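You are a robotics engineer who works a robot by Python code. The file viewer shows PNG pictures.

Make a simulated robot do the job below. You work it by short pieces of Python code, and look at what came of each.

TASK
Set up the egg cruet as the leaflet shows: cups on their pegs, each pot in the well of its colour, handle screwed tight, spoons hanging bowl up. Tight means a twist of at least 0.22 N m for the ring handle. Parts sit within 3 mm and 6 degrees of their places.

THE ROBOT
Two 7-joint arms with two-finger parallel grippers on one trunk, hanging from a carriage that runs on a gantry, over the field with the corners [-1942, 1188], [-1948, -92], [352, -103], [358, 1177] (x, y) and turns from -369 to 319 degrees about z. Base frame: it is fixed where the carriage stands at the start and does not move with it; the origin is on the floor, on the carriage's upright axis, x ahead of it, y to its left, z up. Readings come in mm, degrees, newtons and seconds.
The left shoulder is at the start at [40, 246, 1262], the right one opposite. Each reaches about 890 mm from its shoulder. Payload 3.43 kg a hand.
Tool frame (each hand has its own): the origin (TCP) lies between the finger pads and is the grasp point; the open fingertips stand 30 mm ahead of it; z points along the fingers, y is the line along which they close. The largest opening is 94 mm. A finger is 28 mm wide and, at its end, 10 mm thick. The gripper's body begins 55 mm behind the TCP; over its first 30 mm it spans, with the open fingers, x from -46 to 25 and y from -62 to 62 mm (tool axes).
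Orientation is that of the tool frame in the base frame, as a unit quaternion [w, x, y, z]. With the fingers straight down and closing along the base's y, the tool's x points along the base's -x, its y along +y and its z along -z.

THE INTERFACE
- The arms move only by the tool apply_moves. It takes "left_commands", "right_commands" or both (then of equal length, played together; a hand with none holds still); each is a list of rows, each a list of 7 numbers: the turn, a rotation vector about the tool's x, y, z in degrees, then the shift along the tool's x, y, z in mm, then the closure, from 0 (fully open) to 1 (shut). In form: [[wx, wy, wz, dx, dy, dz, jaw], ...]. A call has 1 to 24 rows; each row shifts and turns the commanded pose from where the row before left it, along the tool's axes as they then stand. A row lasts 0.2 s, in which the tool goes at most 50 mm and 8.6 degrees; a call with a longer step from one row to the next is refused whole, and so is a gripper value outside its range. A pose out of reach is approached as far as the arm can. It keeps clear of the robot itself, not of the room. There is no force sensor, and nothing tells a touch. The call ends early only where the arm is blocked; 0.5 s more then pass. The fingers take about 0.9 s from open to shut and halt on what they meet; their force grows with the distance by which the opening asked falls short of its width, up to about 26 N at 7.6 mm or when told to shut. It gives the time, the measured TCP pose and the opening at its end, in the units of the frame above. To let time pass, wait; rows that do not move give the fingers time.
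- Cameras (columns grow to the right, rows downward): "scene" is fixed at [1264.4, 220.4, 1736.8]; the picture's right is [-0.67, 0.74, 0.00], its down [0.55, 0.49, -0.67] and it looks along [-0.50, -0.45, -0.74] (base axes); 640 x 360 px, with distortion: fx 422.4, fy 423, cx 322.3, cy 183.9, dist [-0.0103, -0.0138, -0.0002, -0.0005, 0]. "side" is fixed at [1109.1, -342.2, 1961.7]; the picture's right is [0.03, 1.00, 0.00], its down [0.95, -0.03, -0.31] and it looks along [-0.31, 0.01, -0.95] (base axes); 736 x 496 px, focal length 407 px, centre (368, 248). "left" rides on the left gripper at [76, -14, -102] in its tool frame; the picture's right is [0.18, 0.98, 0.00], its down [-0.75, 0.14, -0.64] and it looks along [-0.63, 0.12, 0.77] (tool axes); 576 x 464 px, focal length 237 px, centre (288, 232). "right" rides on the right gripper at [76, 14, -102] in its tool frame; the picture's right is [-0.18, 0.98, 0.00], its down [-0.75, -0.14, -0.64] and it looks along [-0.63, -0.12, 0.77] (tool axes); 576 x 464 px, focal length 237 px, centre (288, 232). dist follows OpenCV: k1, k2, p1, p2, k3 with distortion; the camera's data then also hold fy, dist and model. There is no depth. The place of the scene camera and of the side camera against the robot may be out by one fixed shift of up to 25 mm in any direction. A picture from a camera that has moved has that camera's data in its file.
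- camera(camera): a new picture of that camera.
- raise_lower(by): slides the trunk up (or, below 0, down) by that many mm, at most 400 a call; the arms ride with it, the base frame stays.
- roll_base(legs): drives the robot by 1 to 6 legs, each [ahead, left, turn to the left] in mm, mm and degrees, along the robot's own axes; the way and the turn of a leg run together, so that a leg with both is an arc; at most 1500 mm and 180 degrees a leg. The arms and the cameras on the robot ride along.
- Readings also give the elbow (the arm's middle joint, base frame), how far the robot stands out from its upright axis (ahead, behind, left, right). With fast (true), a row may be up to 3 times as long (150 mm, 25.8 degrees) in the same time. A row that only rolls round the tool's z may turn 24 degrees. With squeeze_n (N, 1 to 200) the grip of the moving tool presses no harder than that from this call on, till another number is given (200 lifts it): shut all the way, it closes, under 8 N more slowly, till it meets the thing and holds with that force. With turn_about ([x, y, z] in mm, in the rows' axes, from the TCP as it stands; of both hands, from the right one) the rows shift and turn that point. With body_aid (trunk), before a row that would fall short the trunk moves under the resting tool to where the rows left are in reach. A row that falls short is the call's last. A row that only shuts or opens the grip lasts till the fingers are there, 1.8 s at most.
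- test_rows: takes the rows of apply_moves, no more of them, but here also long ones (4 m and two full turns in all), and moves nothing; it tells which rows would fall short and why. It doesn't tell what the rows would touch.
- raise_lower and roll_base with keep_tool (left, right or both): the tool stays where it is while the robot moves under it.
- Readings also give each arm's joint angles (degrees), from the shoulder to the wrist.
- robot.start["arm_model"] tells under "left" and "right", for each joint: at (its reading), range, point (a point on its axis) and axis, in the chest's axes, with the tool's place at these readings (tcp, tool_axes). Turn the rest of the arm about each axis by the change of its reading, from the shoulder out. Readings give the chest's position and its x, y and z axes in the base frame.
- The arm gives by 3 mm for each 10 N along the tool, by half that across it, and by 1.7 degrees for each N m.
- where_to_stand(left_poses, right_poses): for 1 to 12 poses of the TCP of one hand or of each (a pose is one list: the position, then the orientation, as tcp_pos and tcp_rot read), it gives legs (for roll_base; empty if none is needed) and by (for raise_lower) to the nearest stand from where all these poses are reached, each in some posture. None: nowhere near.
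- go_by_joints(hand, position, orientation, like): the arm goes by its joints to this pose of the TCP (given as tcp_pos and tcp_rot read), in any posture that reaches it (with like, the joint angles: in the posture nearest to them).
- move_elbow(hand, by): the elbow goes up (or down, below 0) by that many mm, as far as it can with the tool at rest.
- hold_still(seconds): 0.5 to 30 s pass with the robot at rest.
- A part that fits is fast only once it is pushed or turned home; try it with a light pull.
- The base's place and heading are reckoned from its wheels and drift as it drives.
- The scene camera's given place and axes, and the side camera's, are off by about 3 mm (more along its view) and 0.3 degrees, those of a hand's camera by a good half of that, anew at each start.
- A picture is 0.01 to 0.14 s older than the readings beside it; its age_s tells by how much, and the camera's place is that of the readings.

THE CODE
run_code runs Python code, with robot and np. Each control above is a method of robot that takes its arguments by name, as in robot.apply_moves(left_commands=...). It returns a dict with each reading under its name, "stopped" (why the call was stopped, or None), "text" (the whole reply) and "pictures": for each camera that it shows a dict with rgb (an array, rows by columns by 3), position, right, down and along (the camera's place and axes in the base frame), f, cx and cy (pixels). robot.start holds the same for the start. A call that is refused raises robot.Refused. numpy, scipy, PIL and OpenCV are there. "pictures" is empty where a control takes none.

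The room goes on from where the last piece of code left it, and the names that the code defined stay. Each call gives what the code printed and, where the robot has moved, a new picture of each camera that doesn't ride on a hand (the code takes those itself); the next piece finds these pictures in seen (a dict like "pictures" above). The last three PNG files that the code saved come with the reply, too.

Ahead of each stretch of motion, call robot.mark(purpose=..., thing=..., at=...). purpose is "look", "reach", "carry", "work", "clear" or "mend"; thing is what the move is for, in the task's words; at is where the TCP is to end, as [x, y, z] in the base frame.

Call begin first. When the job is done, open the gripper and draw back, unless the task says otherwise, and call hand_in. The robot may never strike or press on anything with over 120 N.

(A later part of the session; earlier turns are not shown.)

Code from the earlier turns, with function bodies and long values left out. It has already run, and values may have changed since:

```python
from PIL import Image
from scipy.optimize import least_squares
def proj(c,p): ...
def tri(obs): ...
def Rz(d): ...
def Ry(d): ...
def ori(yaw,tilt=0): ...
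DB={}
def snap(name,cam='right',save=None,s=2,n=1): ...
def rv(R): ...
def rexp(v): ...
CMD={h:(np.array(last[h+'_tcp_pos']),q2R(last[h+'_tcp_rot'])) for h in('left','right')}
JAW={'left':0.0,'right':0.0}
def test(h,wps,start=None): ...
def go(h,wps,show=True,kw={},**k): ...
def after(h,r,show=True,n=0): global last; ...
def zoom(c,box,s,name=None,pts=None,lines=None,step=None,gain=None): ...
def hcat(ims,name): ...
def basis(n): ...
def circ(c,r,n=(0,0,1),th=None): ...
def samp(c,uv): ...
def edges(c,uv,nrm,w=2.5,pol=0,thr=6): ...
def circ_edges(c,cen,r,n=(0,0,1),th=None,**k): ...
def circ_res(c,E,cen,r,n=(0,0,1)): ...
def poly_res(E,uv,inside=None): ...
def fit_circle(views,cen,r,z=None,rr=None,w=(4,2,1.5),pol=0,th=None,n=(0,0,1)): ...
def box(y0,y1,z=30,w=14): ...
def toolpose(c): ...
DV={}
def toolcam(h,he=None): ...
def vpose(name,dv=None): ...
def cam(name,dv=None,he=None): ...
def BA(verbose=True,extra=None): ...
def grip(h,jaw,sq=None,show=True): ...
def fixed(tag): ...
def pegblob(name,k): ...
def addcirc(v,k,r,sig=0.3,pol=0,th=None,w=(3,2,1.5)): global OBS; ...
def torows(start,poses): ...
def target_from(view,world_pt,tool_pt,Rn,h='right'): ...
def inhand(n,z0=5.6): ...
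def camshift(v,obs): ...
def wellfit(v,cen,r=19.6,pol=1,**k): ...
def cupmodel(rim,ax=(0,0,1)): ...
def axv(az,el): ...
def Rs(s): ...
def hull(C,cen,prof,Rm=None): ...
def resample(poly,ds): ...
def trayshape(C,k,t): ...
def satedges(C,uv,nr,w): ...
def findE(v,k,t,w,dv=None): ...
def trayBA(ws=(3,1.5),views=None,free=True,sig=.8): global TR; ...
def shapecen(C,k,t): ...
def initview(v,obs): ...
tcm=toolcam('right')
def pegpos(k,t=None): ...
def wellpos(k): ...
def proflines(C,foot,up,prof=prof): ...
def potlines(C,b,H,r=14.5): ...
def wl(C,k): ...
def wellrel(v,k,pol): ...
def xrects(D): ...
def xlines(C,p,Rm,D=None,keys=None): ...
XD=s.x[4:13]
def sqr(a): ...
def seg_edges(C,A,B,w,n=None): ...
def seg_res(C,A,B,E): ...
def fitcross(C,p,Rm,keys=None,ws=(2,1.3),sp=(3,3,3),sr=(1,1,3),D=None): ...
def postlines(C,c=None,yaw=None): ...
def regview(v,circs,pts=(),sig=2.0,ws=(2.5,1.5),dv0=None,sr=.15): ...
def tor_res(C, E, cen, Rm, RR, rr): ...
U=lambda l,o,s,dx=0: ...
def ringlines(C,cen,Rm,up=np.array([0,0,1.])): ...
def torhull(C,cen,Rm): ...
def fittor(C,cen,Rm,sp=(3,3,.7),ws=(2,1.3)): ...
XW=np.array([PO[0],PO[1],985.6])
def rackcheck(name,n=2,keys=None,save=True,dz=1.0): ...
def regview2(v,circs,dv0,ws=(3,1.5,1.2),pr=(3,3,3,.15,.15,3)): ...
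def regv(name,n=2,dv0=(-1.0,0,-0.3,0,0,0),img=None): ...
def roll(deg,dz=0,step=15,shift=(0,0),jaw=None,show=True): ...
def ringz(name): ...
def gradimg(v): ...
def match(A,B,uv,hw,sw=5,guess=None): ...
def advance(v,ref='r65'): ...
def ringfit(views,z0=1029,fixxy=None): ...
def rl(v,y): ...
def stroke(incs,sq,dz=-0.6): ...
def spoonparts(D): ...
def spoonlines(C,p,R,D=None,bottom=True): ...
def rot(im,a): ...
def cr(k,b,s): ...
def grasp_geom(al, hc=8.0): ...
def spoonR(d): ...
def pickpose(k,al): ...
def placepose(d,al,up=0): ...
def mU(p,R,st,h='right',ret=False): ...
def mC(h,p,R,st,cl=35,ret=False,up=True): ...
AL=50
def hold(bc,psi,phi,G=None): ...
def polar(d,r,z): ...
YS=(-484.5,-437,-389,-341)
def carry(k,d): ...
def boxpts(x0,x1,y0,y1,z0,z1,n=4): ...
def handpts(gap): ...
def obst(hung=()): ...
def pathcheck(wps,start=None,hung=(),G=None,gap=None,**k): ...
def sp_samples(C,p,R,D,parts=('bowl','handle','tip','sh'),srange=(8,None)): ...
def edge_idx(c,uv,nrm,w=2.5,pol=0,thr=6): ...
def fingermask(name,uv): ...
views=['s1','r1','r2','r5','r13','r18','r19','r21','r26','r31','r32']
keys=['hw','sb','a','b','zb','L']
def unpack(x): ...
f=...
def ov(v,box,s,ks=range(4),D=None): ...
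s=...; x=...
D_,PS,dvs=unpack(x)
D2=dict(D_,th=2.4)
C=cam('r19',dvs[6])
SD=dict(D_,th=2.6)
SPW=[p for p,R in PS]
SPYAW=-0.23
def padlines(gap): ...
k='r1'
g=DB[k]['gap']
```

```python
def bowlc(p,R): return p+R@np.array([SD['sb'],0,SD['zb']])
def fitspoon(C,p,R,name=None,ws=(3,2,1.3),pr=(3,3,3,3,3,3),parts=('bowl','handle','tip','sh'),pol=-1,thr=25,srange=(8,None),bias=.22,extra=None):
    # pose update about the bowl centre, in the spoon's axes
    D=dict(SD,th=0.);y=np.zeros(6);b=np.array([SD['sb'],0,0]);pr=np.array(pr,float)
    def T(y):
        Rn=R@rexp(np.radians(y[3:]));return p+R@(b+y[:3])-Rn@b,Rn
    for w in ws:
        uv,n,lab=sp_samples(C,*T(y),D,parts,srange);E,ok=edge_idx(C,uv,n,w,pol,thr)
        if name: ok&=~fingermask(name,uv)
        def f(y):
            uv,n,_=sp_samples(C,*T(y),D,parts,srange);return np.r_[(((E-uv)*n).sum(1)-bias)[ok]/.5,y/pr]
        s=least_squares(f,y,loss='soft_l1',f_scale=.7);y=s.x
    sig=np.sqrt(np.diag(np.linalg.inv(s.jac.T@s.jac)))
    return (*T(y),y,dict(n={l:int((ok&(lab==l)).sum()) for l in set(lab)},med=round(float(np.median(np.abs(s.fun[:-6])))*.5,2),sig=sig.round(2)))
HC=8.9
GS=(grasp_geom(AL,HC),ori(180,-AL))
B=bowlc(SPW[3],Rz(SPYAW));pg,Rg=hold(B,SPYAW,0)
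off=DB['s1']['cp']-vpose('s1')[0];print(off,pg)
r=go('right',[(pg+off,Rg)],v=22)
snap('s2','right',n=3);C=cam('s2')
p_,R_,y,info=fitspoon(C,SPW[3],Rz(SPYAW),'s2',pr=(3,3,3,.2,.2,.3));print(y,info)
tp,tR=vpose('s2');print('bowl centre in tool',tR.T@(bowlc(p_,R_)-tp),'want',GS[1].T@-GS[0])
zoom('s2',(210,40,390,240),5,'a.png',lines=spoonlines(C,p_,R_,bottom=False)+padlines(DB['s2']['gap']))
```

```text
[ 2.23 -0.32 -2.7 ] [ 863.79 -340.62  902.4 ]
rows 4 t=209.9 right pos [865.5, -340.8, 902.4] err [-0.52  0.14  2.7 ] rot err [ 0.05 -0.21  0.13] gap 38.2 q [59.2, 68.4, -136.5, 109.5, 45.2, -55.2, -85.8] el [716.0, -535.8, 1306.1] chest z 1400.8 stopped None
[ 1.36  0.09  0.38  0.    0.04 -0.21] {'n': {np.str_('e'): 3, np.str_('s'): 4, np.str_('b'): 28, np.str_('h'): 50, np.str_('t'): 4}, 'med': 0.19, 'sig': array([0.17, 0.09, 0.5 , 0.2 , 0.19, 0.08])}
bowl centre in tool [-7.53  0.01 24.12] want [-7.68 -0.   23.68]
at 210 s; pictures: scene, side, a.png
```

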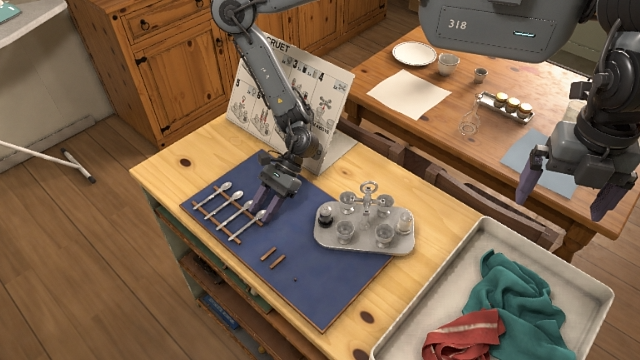

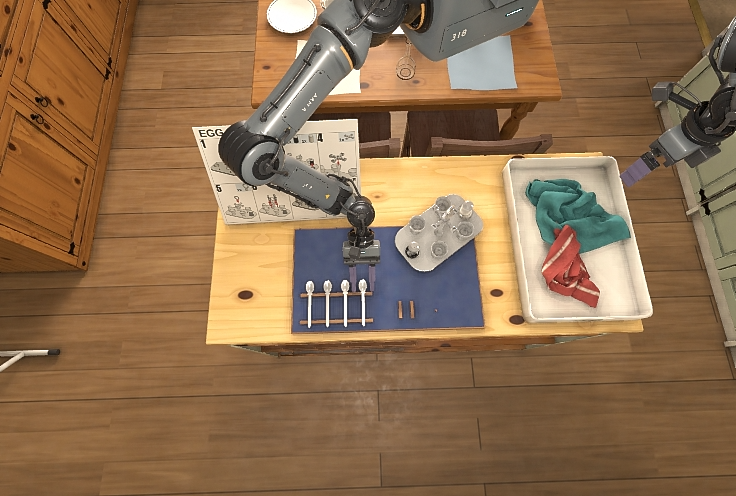

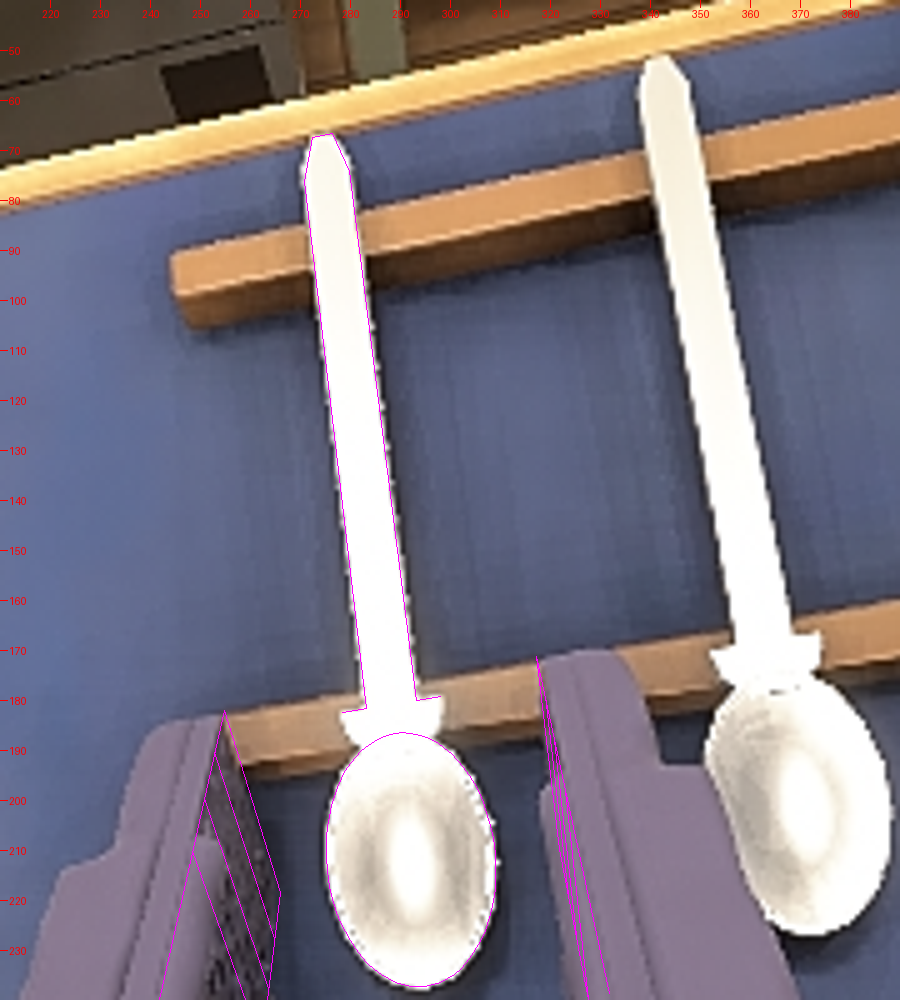

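```python
def inhand_sp(name,G=None,pr=(3,3,3,5,10,5),ws=(4,2,1.3),**k):
    # spoon pose (shoulder origin) in the tool frame
    G=G or GS;Rt=G[1].T;bt=-G[1].T@G[0];pt=bt-Rt@np.array([SD['sb'],0,0])
    C=dict(tcm,rgb=DB[name]['rgb'])
    p_,R_,y,info=fitspoon(C,pt,Rt,name,pr=pr,ws=ws,**k)
    bt=bowlc(p_,R_);Gn=(-R_.T@bt,R_.T)
    tip=p_+R_@[SD['L'],0,-1.3]
    print(name,'bowl in tool',bt,'tip',tip,'rot vs nominal',np.degrees(rv(GS[1]@R_)),'n',{str(a):b for a,b in info['n'].items()},'med',info['med'],'sig',info['sig'])
    return Gn,p_,R_
r=grip('right',1.0,200)
snap('s3','right',n=3);G3,p_,R_=inhand_sp('s3');i1=zoom('s3',(240,40,360,250),4,lines=spoonlines(tcm,p_,R_,bottom=False))
robot.mark(purpose="carry",thing="spoon",at=[float(x) for x in placepose(-54.2,AL)[0]])
if 17<r['right_finger_gap']<23:
    r=go('right',[(CMD['right'][0]+[0,0,20],CMD['right'][1])],v=10)
    snap('s4','right',n=3);G4,p_,R_=inhand_sp('s4',G3);hcat([i1,zoom('s4',(240,40,360,250),4,lines=spoonlines(tcm,p_,R_,bottom=False))],'a.png')
```

```text
rows 1 t=210.8 right pos [865.6, -340.8, 902.4] err [-0.42  0.14  2.7 ] rot err [-0.   -0.16  0.23] gap 20.3 q [59.3, 68.4, -136.5, 109.5, 45.2, -55.2, -85.7] el [716.0, -535.8, 1306.1] chest z 1400.8 stopped None
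s3 bowl in tool [-7.23 -0.04 23.3 ] tip [ 61.14   0.6  108.11] rot vs nominal [ 3.55  0.4  -0.39] n {'e': 3, 's': 4, 'b': 9, 'h': 50, 't': 6} med 0.17 sig [0.34 0.2  1.18 3.67 0.51 0.13]
rows 4 t=212.0 right pos [867.3, -340.5, 921.8] err [1.28 0.44 2.1 ] rot err [ 0.06 -0.16  0.38] gap 20.3 q [52.8, 73.0, -126.0, 112.9, 43.6, -54.2, -90.8] el [696.6, -550.8, 1313.8] chest z 1403.5 stopped None
s4 bowl in tool [-7.26 -0.04 23.38] tip [ 61.2    0.65 108.11] rot vs nominal [ 3.88  0.34 -0.42] n {'e': 3, 's': 4, 'b': 8, 'h': 50, 't': 6} med 0.19 sig [0.33 0.16 1.16 3.24 0.5  0.13]
at 212 s; pictures: scene, side, a.png
```

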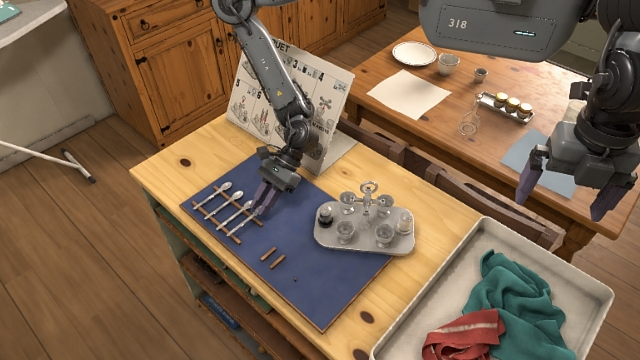

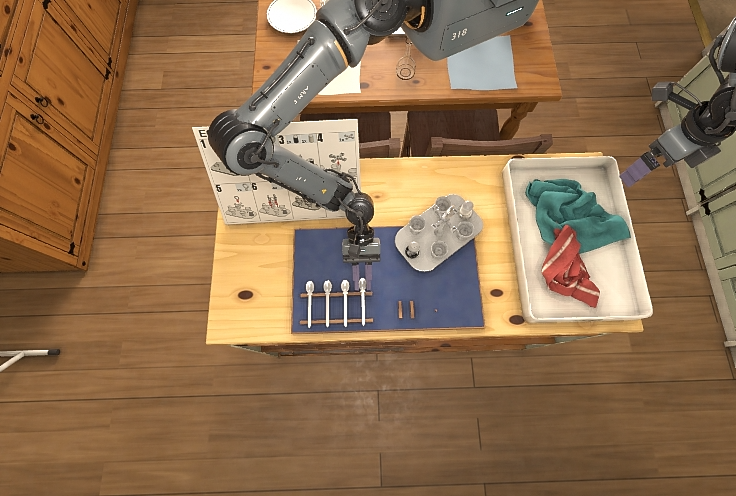

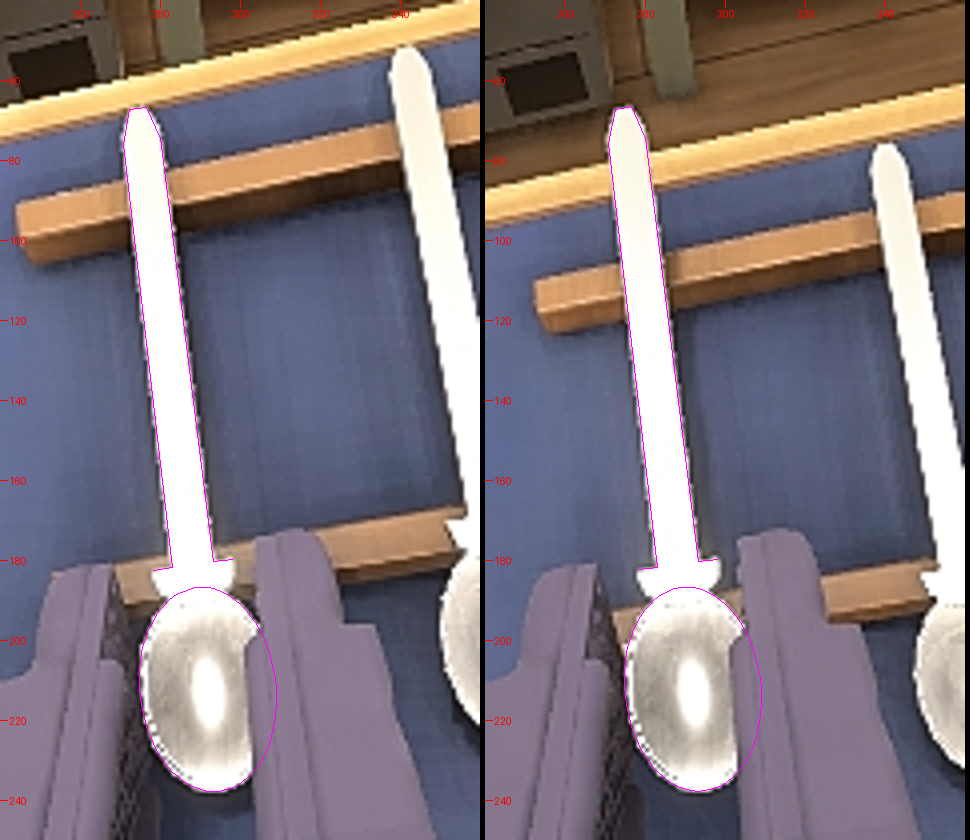

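```python
def G_from(name,p_,R_):
    tp,tR=vpose(name);b=bowlc(p_,R_);return (R_.T@(tp-b),R_.T@tR)
p2,R2,y,info=fitspoon(cam('s2'),SPW[3],Rz(SPYAW),'s2',pr=(3,3,.5,.2,.1,.3))
G2=G_from('s2',p2,R2)
GA,p_,R_=inhand_sp('s4',G2,pr=(.5,.5,.3,.5,.3,1))
d=-54.2
W2=[hold([868,-336,965],0,22,GA),hold([825,-265,1075],-25,72,GA),hold(polar(d,70,1112),d,90,GA),hold(polar(d,37.3,1107),d,90,GA)]
print(pathcheck(W2,G=GA,gap=21),test('right',W2))
r=go('right',W2,v=36)
snap('s5','right','a.png',n=3)
```

```text
s4 bowl in tool [-7.7  -0.11 24.01] tip [ 61.16   0.71 108.43] rot vs nominal [ 0.01  0.08 -0.43] n {'e': 3, 's': 4, 'b': 9, 'h': 50, 't': 6} med 0.19 sig [0.15 0.14 0.29 0.51 0.17 0.11]
(20, {('hand', 'mat'): (21, 0), ('spoon', 'ring'): (15, 19), ('spoon', 'post'): (28, 19), ('spoon', 'rack'): (11, 19), ('spoon', 'mat'): (26, 0)}) every row is in reach
rows 20 t=216.5 right pos [765.5, -168.8, 1124.0] err [ 1.38 -1.14  3.52] rot err [ 0.13 -0.01  0.22] gap 20.3 q [83.4, 77.3, -95.3, 123.3, -57.2, 24.9, 37.7] el [715.4, -555.8, 1387.3] chest z 1402.8 stopped None
at 216 s; pictures: scene, side, a.png
```

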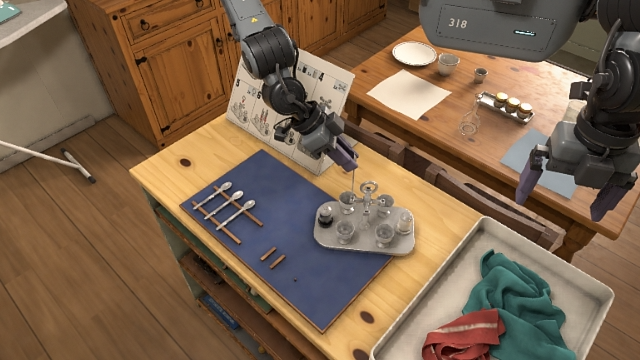

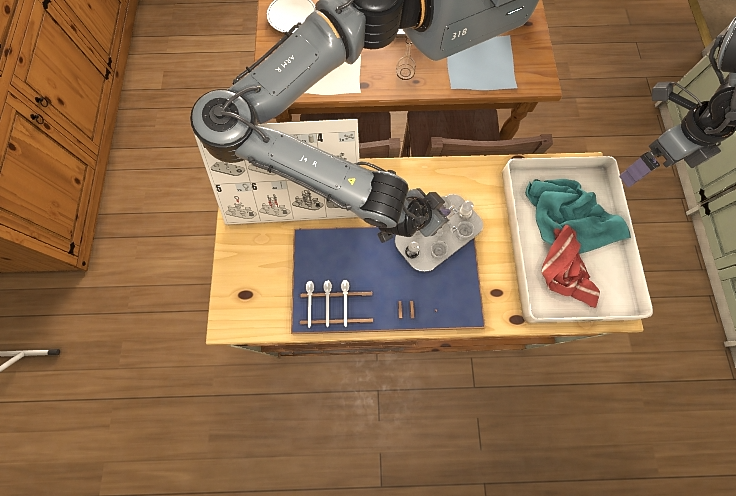

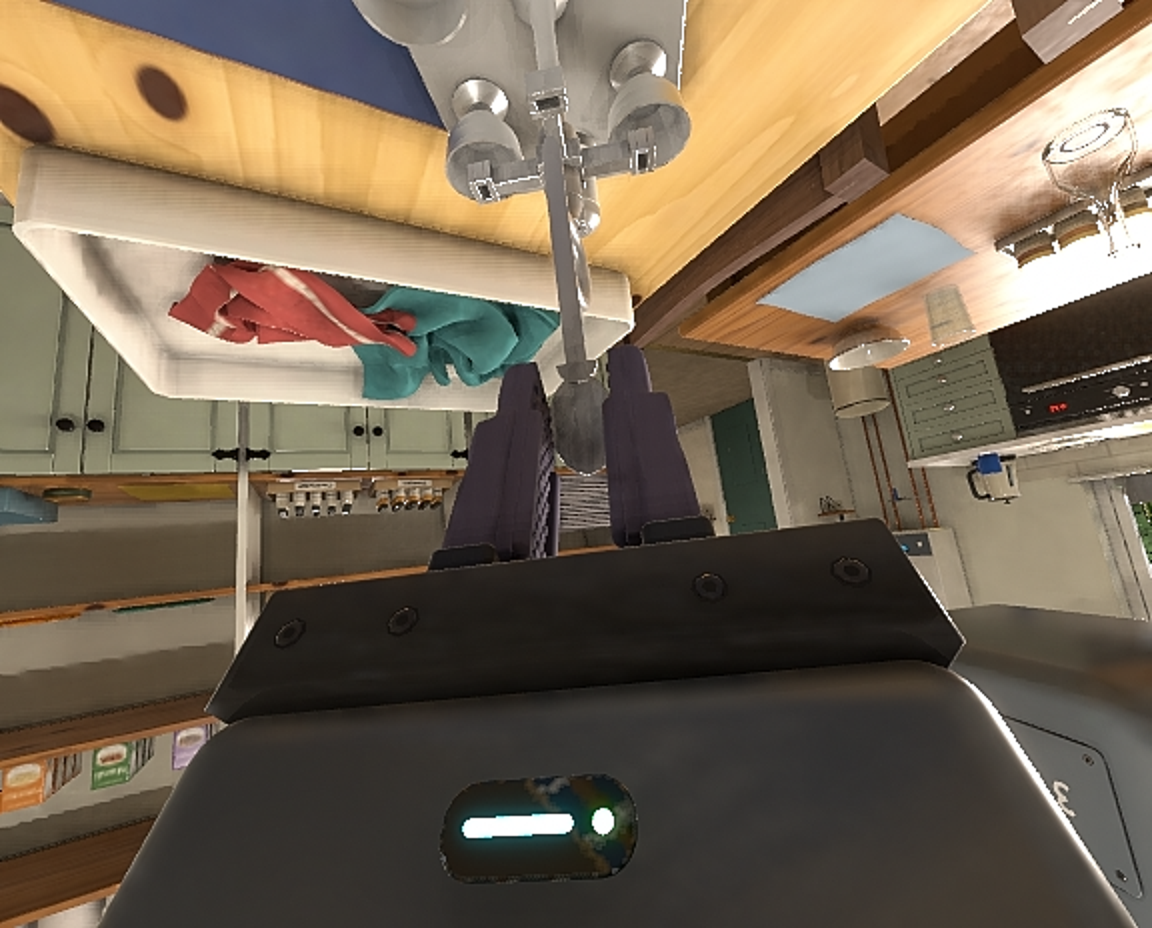

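```python
XR2=Rz(-54.2)
C=cam('s5')
def sp_tool(G): 
    Rt=G[1].T;return -Rt@G[0]-Rt@np.array([SD['sb'],0,0]),Rt
xw,xr,y,m=fitcross(C,XW,XR2,keys=['f0','s0','f1','s1','f3','s3'],ws=(3,2,1.2),sr=(.2,.2,1));print(xw,y,m)
L=xlines(C,xw,xr)+spoonlines(tcm,*sp_tool(GA),bottom=False)
hcat([zoom('s5',(225,20,340,115),8,gain=1),zoom('s5',(225,20,340,115),8,lines=L)],'a.png')
hcat([zoom('s5',(255,28,295,85),16,gain=1),zoom('s5',(255,28,295,85),16,lines=L),zoom('s5',(265,150,315,245),9,lines=L,gain=1)],'b.png')
```

```text
[ 730.   -119.44  985.18] [ 0.14  0.85 -0.42 -0.03 -0.03 -1.08] 0.33569343600933615
at 216 s; pictures: a.png, b.png
```

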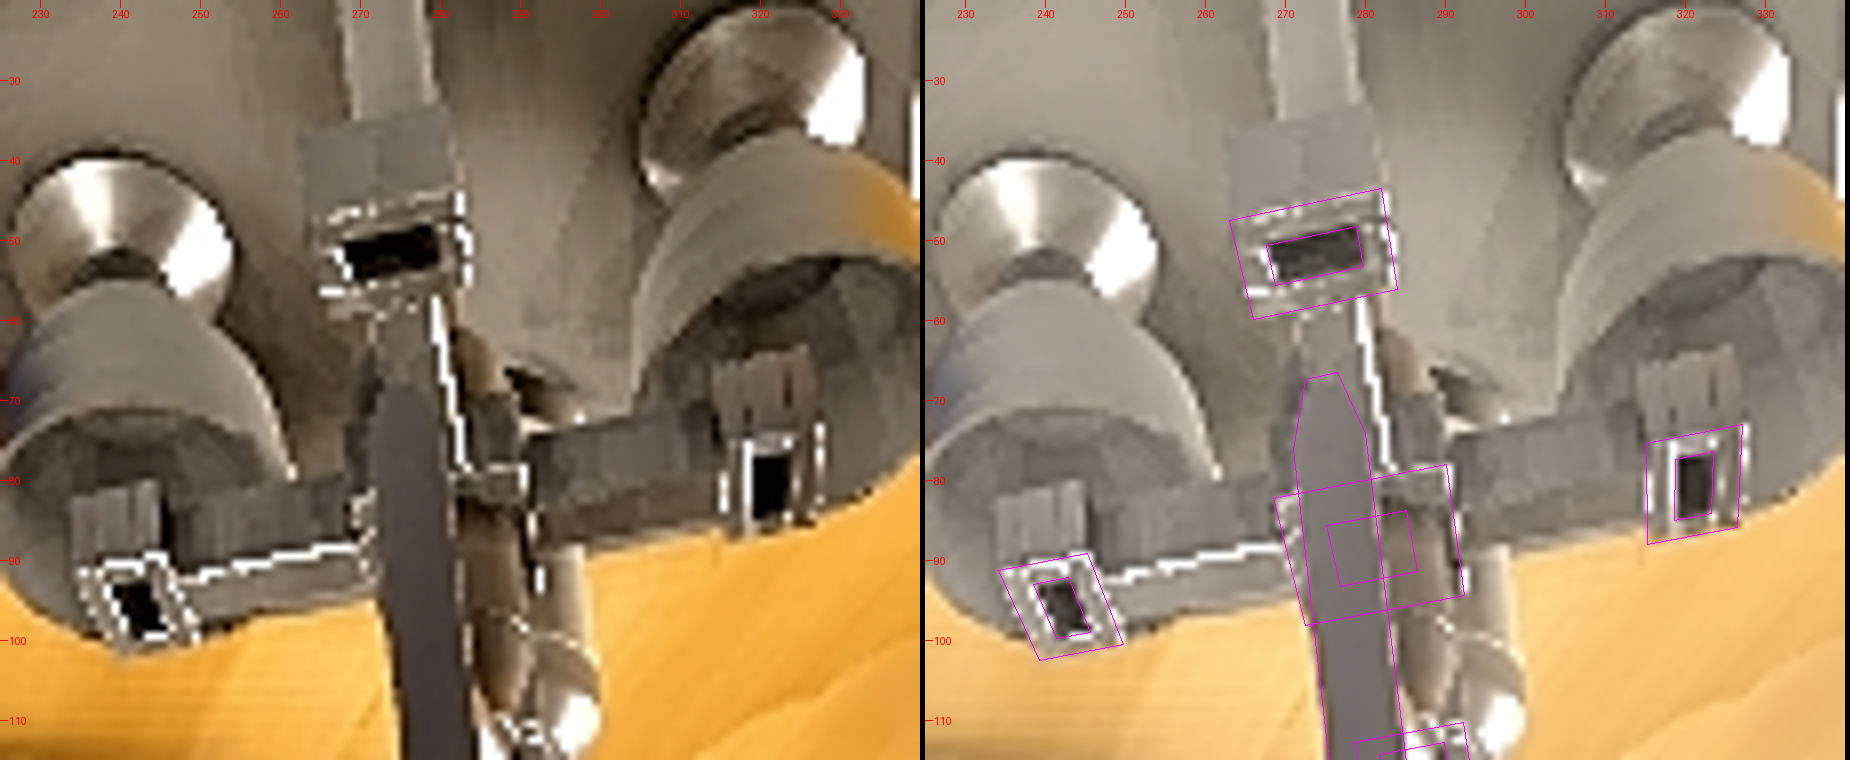

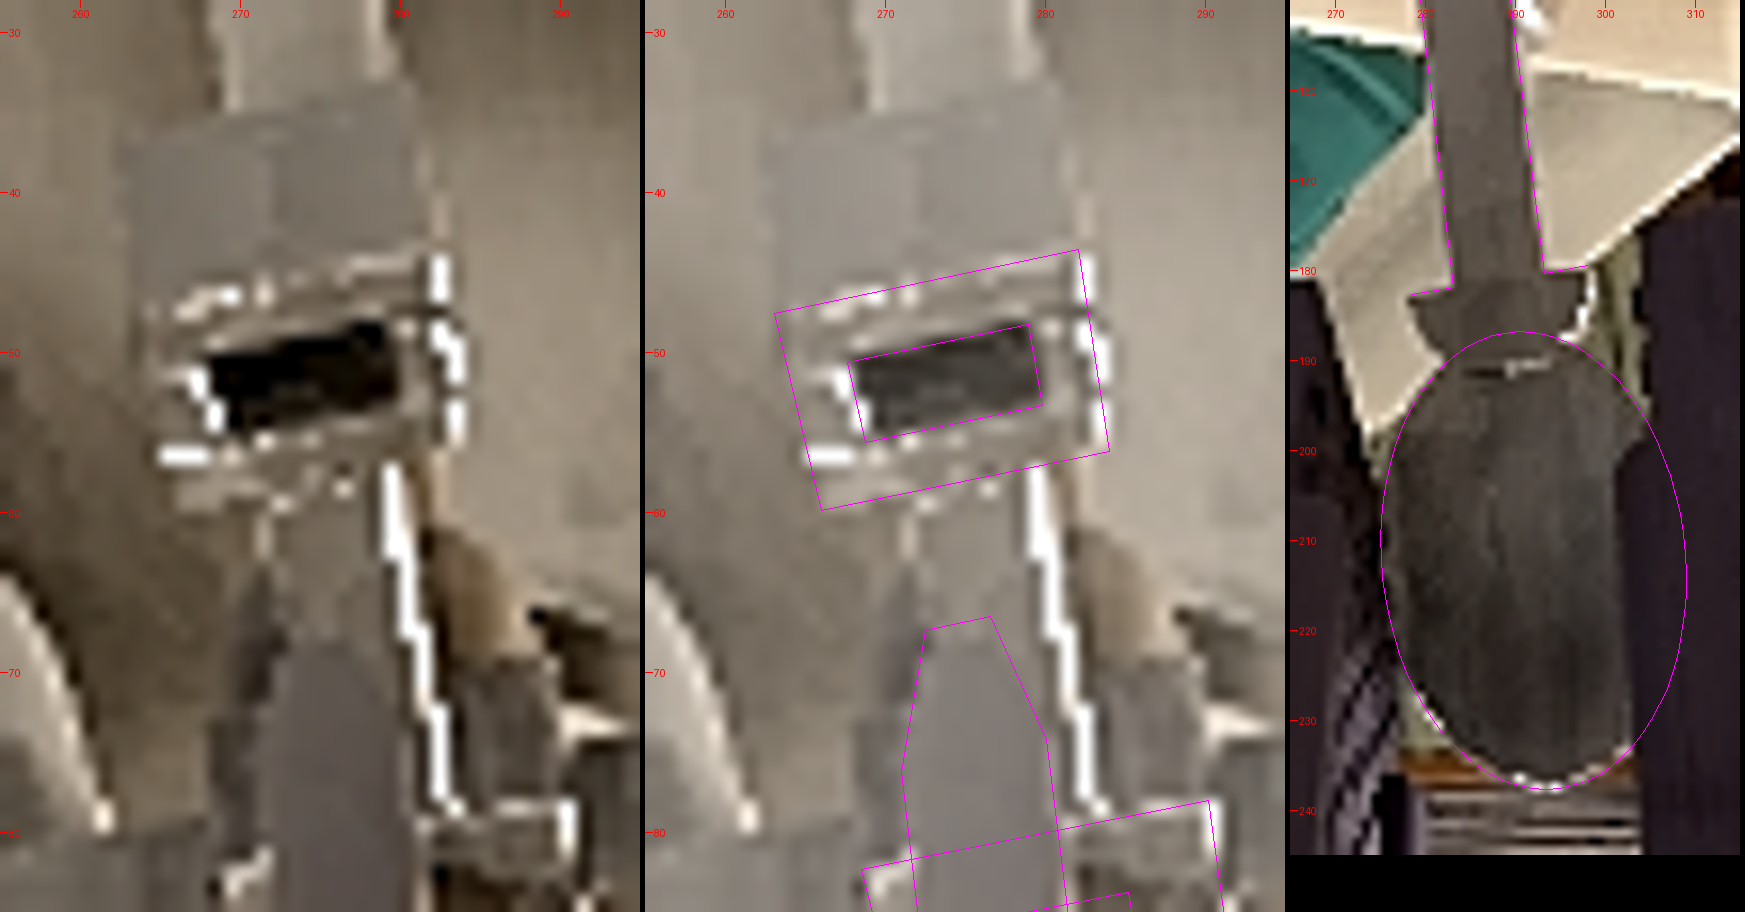

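```python
def slotreg(name,k,xw0=None,xr0=None,ws=(3,2,1.2)):
    C=cam(name);ks=[s+str((k+i)%4) for i in(0,1,3) for s in 'fs']
    xw,xr,y,m=fitcross(C,XW2 if xw0 is None else xw0,XR3 if xr0 is None else xr0,keys=ks,ws=ws,sp=(1.5,1.5,1.),sr=(.2,.2,.7))
    # local touch-up on the target slot only
    xw2,xr2,y2,m2=fitcross(C,xw,xr,keys=['s%d'%k],ws=(1.2,),sp=(.5,.5,.05),sr=(.01,.01,.01))
    print(name,'rack',xw,'yaw %.2f'%np.degrees(np.arctan2(xr[1,0],xr[0,0])),'med %.2f'%m,'touch-up',y2[:3],'%.2f'%m2)
    return xw2,xr2
def slotframe(xw,xr,k):
    F=Rz(np.degrees(np.arctan2(xr[1,0],xr[0,0]))+90*k);return xw+xr@Rz(90*k)@[XD[2],0,0],F
def tipreport(name,G,xw,xr,k):
    tp,tR=vpose(name);ps,Rs_=sp_tool(G);c,F=slotframe(xw,xr,k)
    Rw=tR@Rs_;tip=tp+tR@(ps+Rs_@[SD['L'],0,-1.3]);sh=tp+tR@(ps+Rs_@[0,0,-1.3])
    e=np.degrees(rv((F@Ry(90)).T@Rw))
    print('  tip rel slot (radial,tang,up)',F.T@(tip-c),'shoulder',F.T@(sh-c),'twist,pitch,side',e)
    return F.T@(tip-c),F.T@(sh-c)
def slot_target(name,G,xw,xr,k,up,dr=0,dt=0):
    # command that puts the shoulder 'up' above the slot, spoon upright
    c,F=slotframe(xw,xr,k);Rw=F@Ry(90);bc=c+F@[1.3+dr,dt,up-SD['sb']]
    p,R=bc+Rw@G[0],Rw@G[1];tp,tR=vpose(name);cp,cR=DB[name]['cp'],DB[name]['cR']
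    Dr=cR@tR.T
    return p+(cp-tp),Dr@R
XW2,XR3=np.array([730.,-119.7,985.4]),Rz(-55.2)
xw,xr=slotreg('s5',0);tipreport('s5',GA,xw,xr,0)
T1=slot_target('s5',GA,xw,xr,0,SD['L']+2.5);print(T1[0]-CMD['right'][0],np.degrees(rv(T1[1]@CMD['right'][1].T)))
```

```text
s5 rack [ 730.04 -119.5   985.25] yaw -55.36 med 0.34 touch-up [-0.07 -0.15 -0.  ] 0.13
  tip rel slot (radial,tang,up) [ 1.84  0.69 16.31] shoulder [  1.81   0.6  104.37] twist,pitch,side [-1.34 -0.02  0.06]
[ -1.92   0.85 -13.82] [-0.02  0.06 -1.34]
at 216 s; pictures: none, as the robot has not moved
```

```python
T1=slot_target('s5',GA,xw,xr,0,SD['L']+2.0,dr=-0.25)
r=go('right',[T1],v=12)
def look_slot(name,G,k,img='a.png',n=3,ws=(2,1.2)):
    snap(name,'right',n=n);xw,xr=slotreg(name,k,ws=ws);tipreport(name,G,xw,xr,k)
    C=cam(name);L=xlines(C,xw,xr)+spoonlines(tcm,*sp_tool(G),bottom=False)
    u,v=proj(C,slotframe(xw,xr,k)[0]).round();b=(u-20,v-22,u+20,v+30)
    hcat([zoom(name,b,16,gain=1),zoom(name,b,16,lines=L),zoom(name,(225,30,345,250),3.8,lines=L)],img)
    return xw,xr
xw,xr=look_slot('s6',GA,0)
```

```text
rows 3 t=217.3 right pos [761.4, -167.0, 1109.3] err [-0.67 -0.4   3.14] rot err [ 0.04 -0.04  0.12] gap 20.3 q [81.3, 77.4, -96.1, 123.3, -54.7, 22.7, 37.9] el [711.5, -556.2, 1385.4] chest z 1402.8 stopped None
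s6 rack [ 728.75 -119.39  985.48] yaw -55.10 med 0.30 touch-up [-0.19 -0.    0.  ] 0.12
  tip rel slot (radial,tang,up) [-0.95 -0.42  0.88] shoulder [-0.95 -0.4  88.93] twist,pitch,side [ 0.37 -0.01 -0.01]
at 217 s; pictures: scene, side, a.png
```

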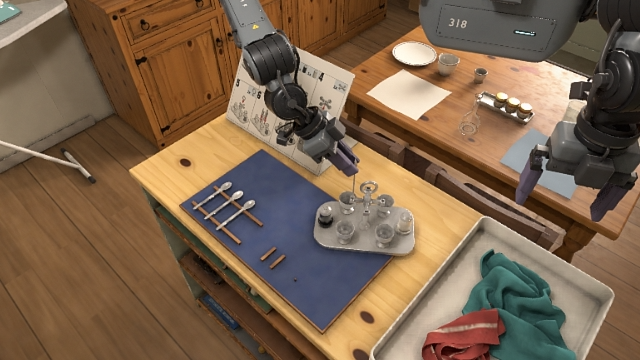

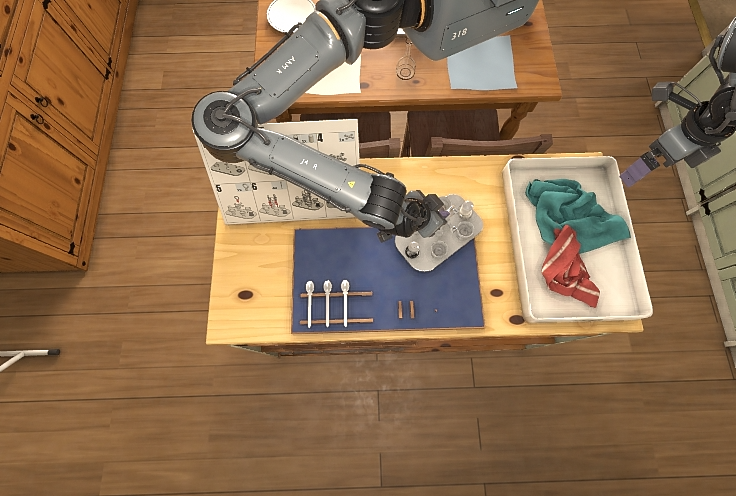

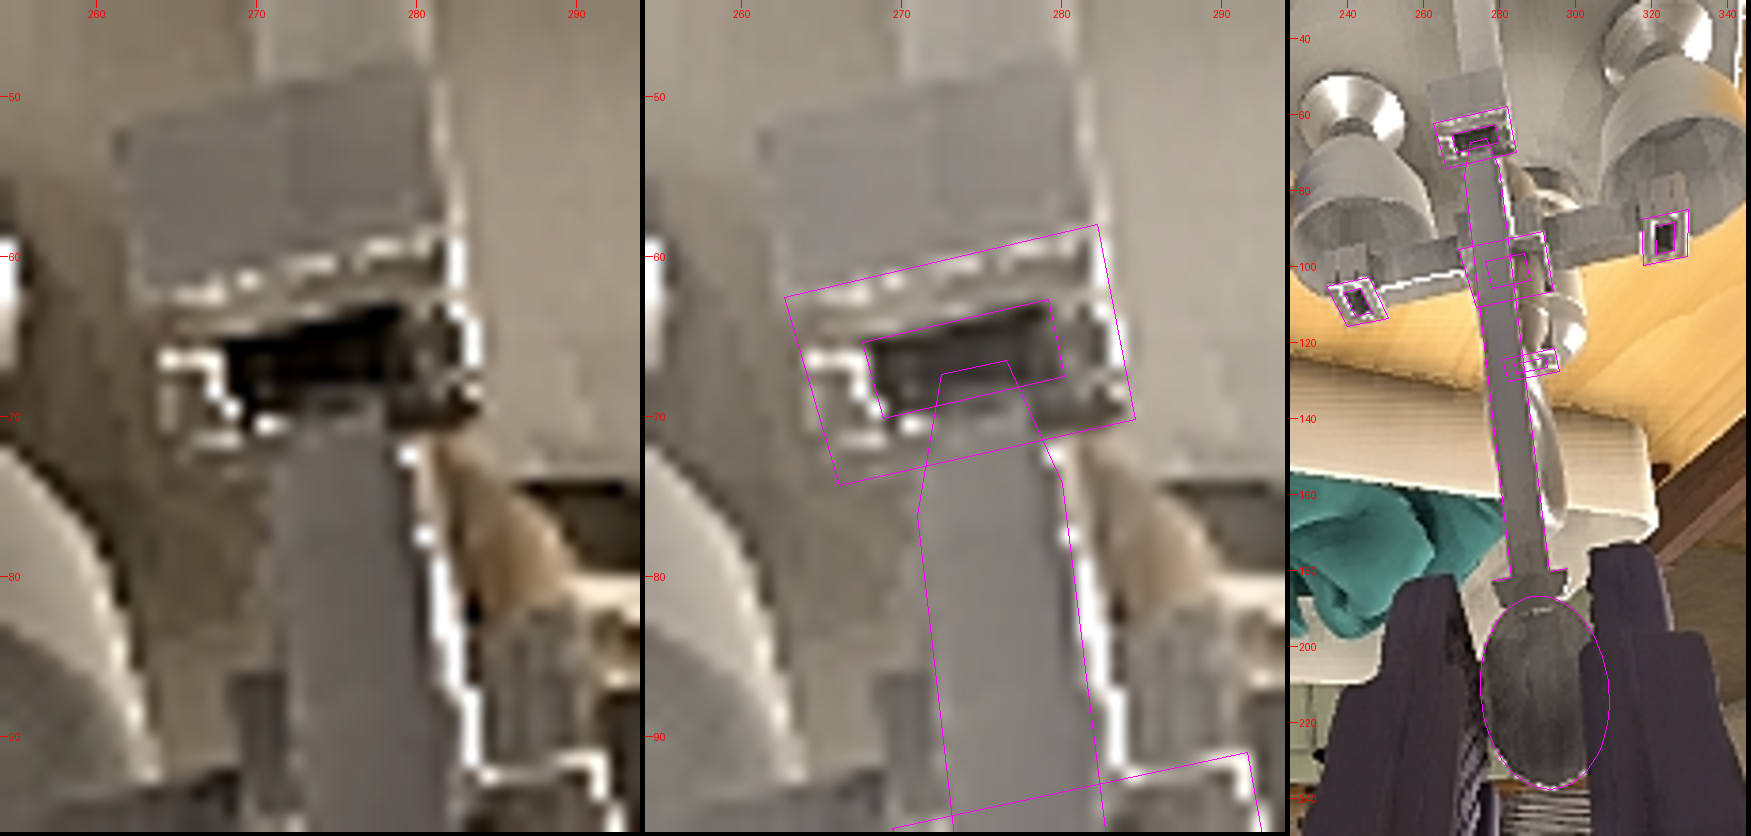

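```python
Ta=slot_target('s6',GA,xw,xr,0,SD['L']+0.3,dr=-0.35);Tb=slot_target('s6',GA,xw,xr,0,SD['L']-12,dr=-0.35)
print(Ta[0]-CMD['right'][0])
def rows_to(h,poses,jaw=None,kw={}):
    j=JAW[h] if jaw is None else jaw
    P=[(p,R,j) for p,R in poses];rows=torows(CMD[h],P);r=robot.apply_moves(**{h+'_commands':rows},**kw)
    CMD[h]=P[-1][:2];JAW[h]=j
    if r['stopped'] or 'short' in r['text']: print('!!',r['text'])
    after(h,r,True,len(rows));return r
r=rows_to('right',[Ta]+[(Ta[0]+(Tb[0]-Ta[0])*t,Tb[1]) for t in (.2,.45,.75,1)])
xw,xr=look_slot('s7',GA,0)
```

```text
[ 0.79 -0.19 -0.58]
rows 5 t=218.7 right pos [765.5, -166.4, 1103.1] err [2.65 0.39 9.82] rot err [ 0.97 -0.11 -0.2 ] gap 20.4 q [80.2, 77.2, -96.3, 122.1, -53.4, 23.0, 36.6] el [716.2, -556.4, 1384.3] chest z 1403.2 stopped None
s7 rack [ 729.18 -118.78  985.4 ] yaw -55.10 med 0.31 touch-up [-0.29 -0.06  0.  ] 0.17
  tip rel slot (radial,tang,up) [-0.24  4.16 -3.73] shoulder [ 0.9   3.26 84.31] twist,pitch,side [0.26 0.75 0.58]
at 219 s; pictures: scene, side, a.png
```

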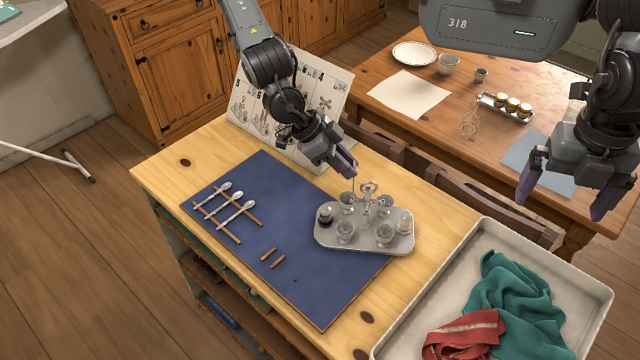

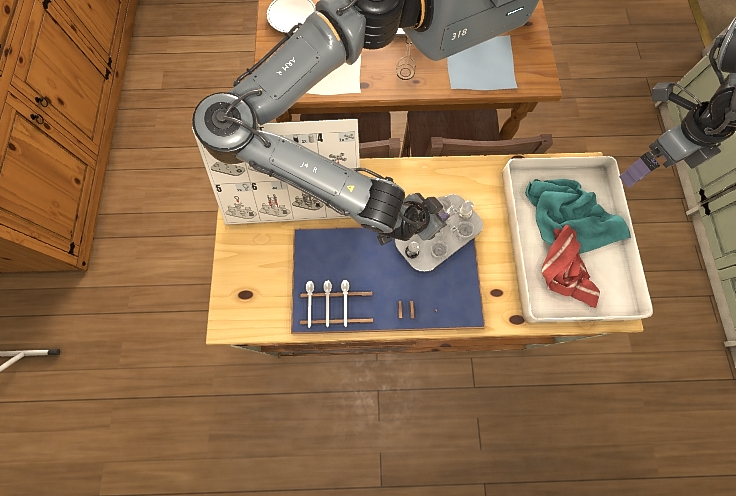

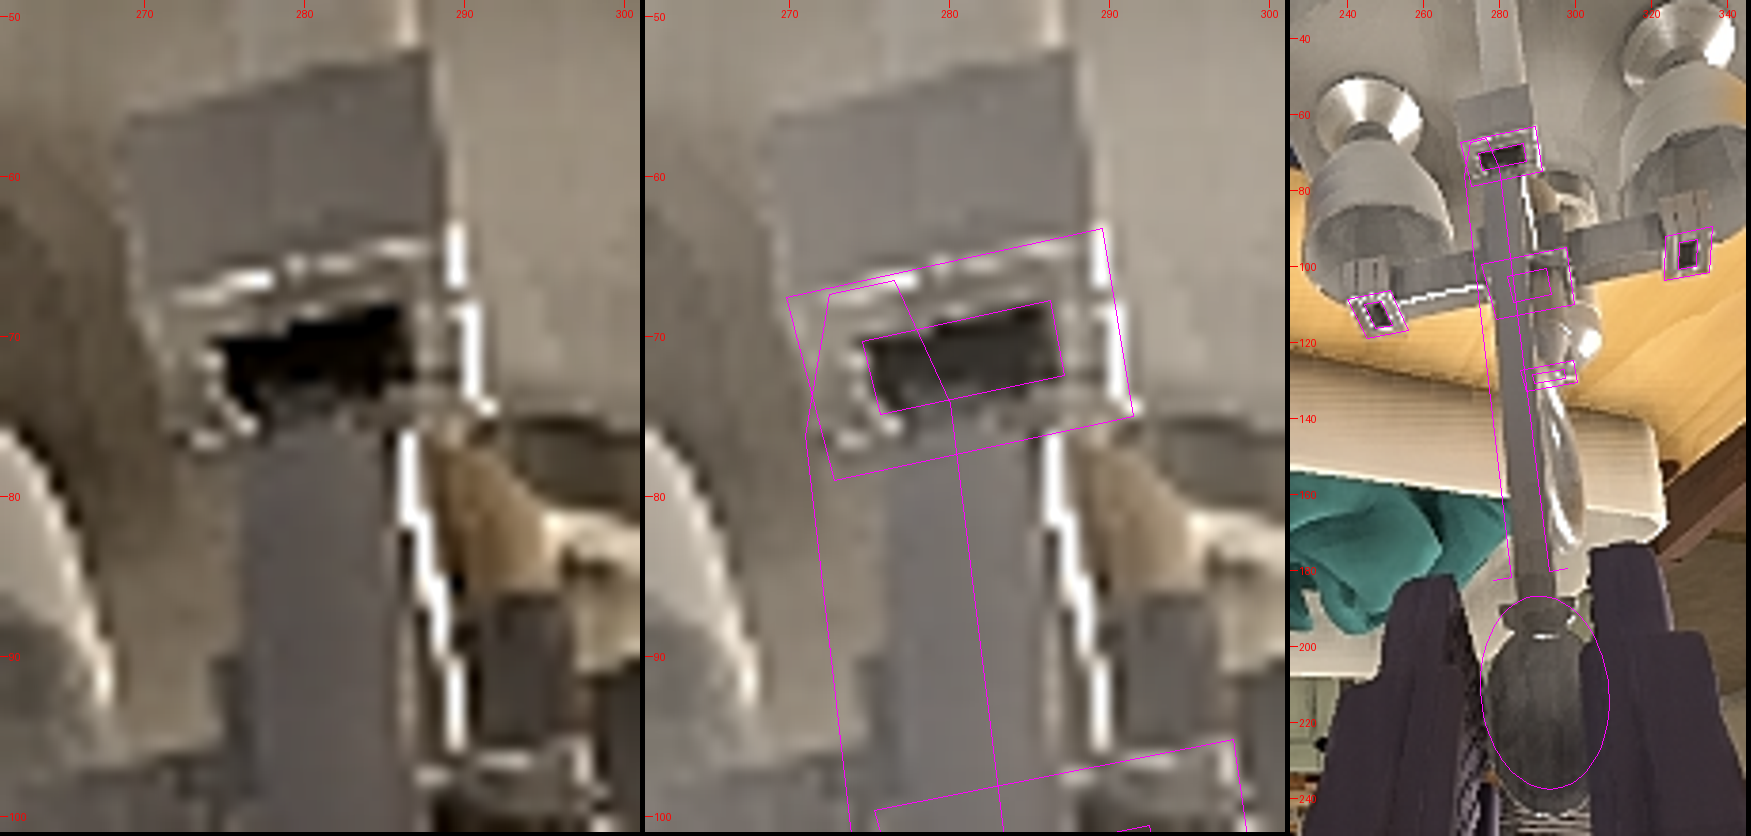

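```python
robot.mark(purpose="mend",thing="spoon",at=[float(x) for x in CMD['right'][0]+[0,0,10]])
o=slotframe(xw,xr,0)[1][:,0]
r=rows_to('right',[(CMD['right'][0]+[0,0,5],CMD['right'][1]),(CMD['right'][0]+[0,0,10]+1.2*o,CMD['right'][1])])
xw,xr=look_slot('s8',GA,0,n=4)
hcat([zoom(k,(265,170,315,255),9,gain=1) for k in('s6','s7','s8')],'b.png')
```

```text
rows 2 t=219.5 right pos [762.0, -168.7, 1104.8] err [-1.54 -0.92  1.52] rot err [ 0.1  -0.14 -0.35] gap 20.2 q [80.6, 77.4, -95.9, 122.8, -54.6, 22.6, 37.4] el [714.9, -554.0, 1384.0] chest z 1403.4 stopped None
s8 rack [ 728.02 -119.29  985.04] yaw -55.07 med 0.30 touch-up [-0.16  0.08  0.  ] 0.13
  tip rel slot (radial,tang,up) [ 1.28 -0.39 -2.38] shoulder [ 1.24 -0.42 85.68] twist,pitch,side [ 0.29 -0.02  0.02]
at 219 s; pictures: scene, side, a.png, b.png
```

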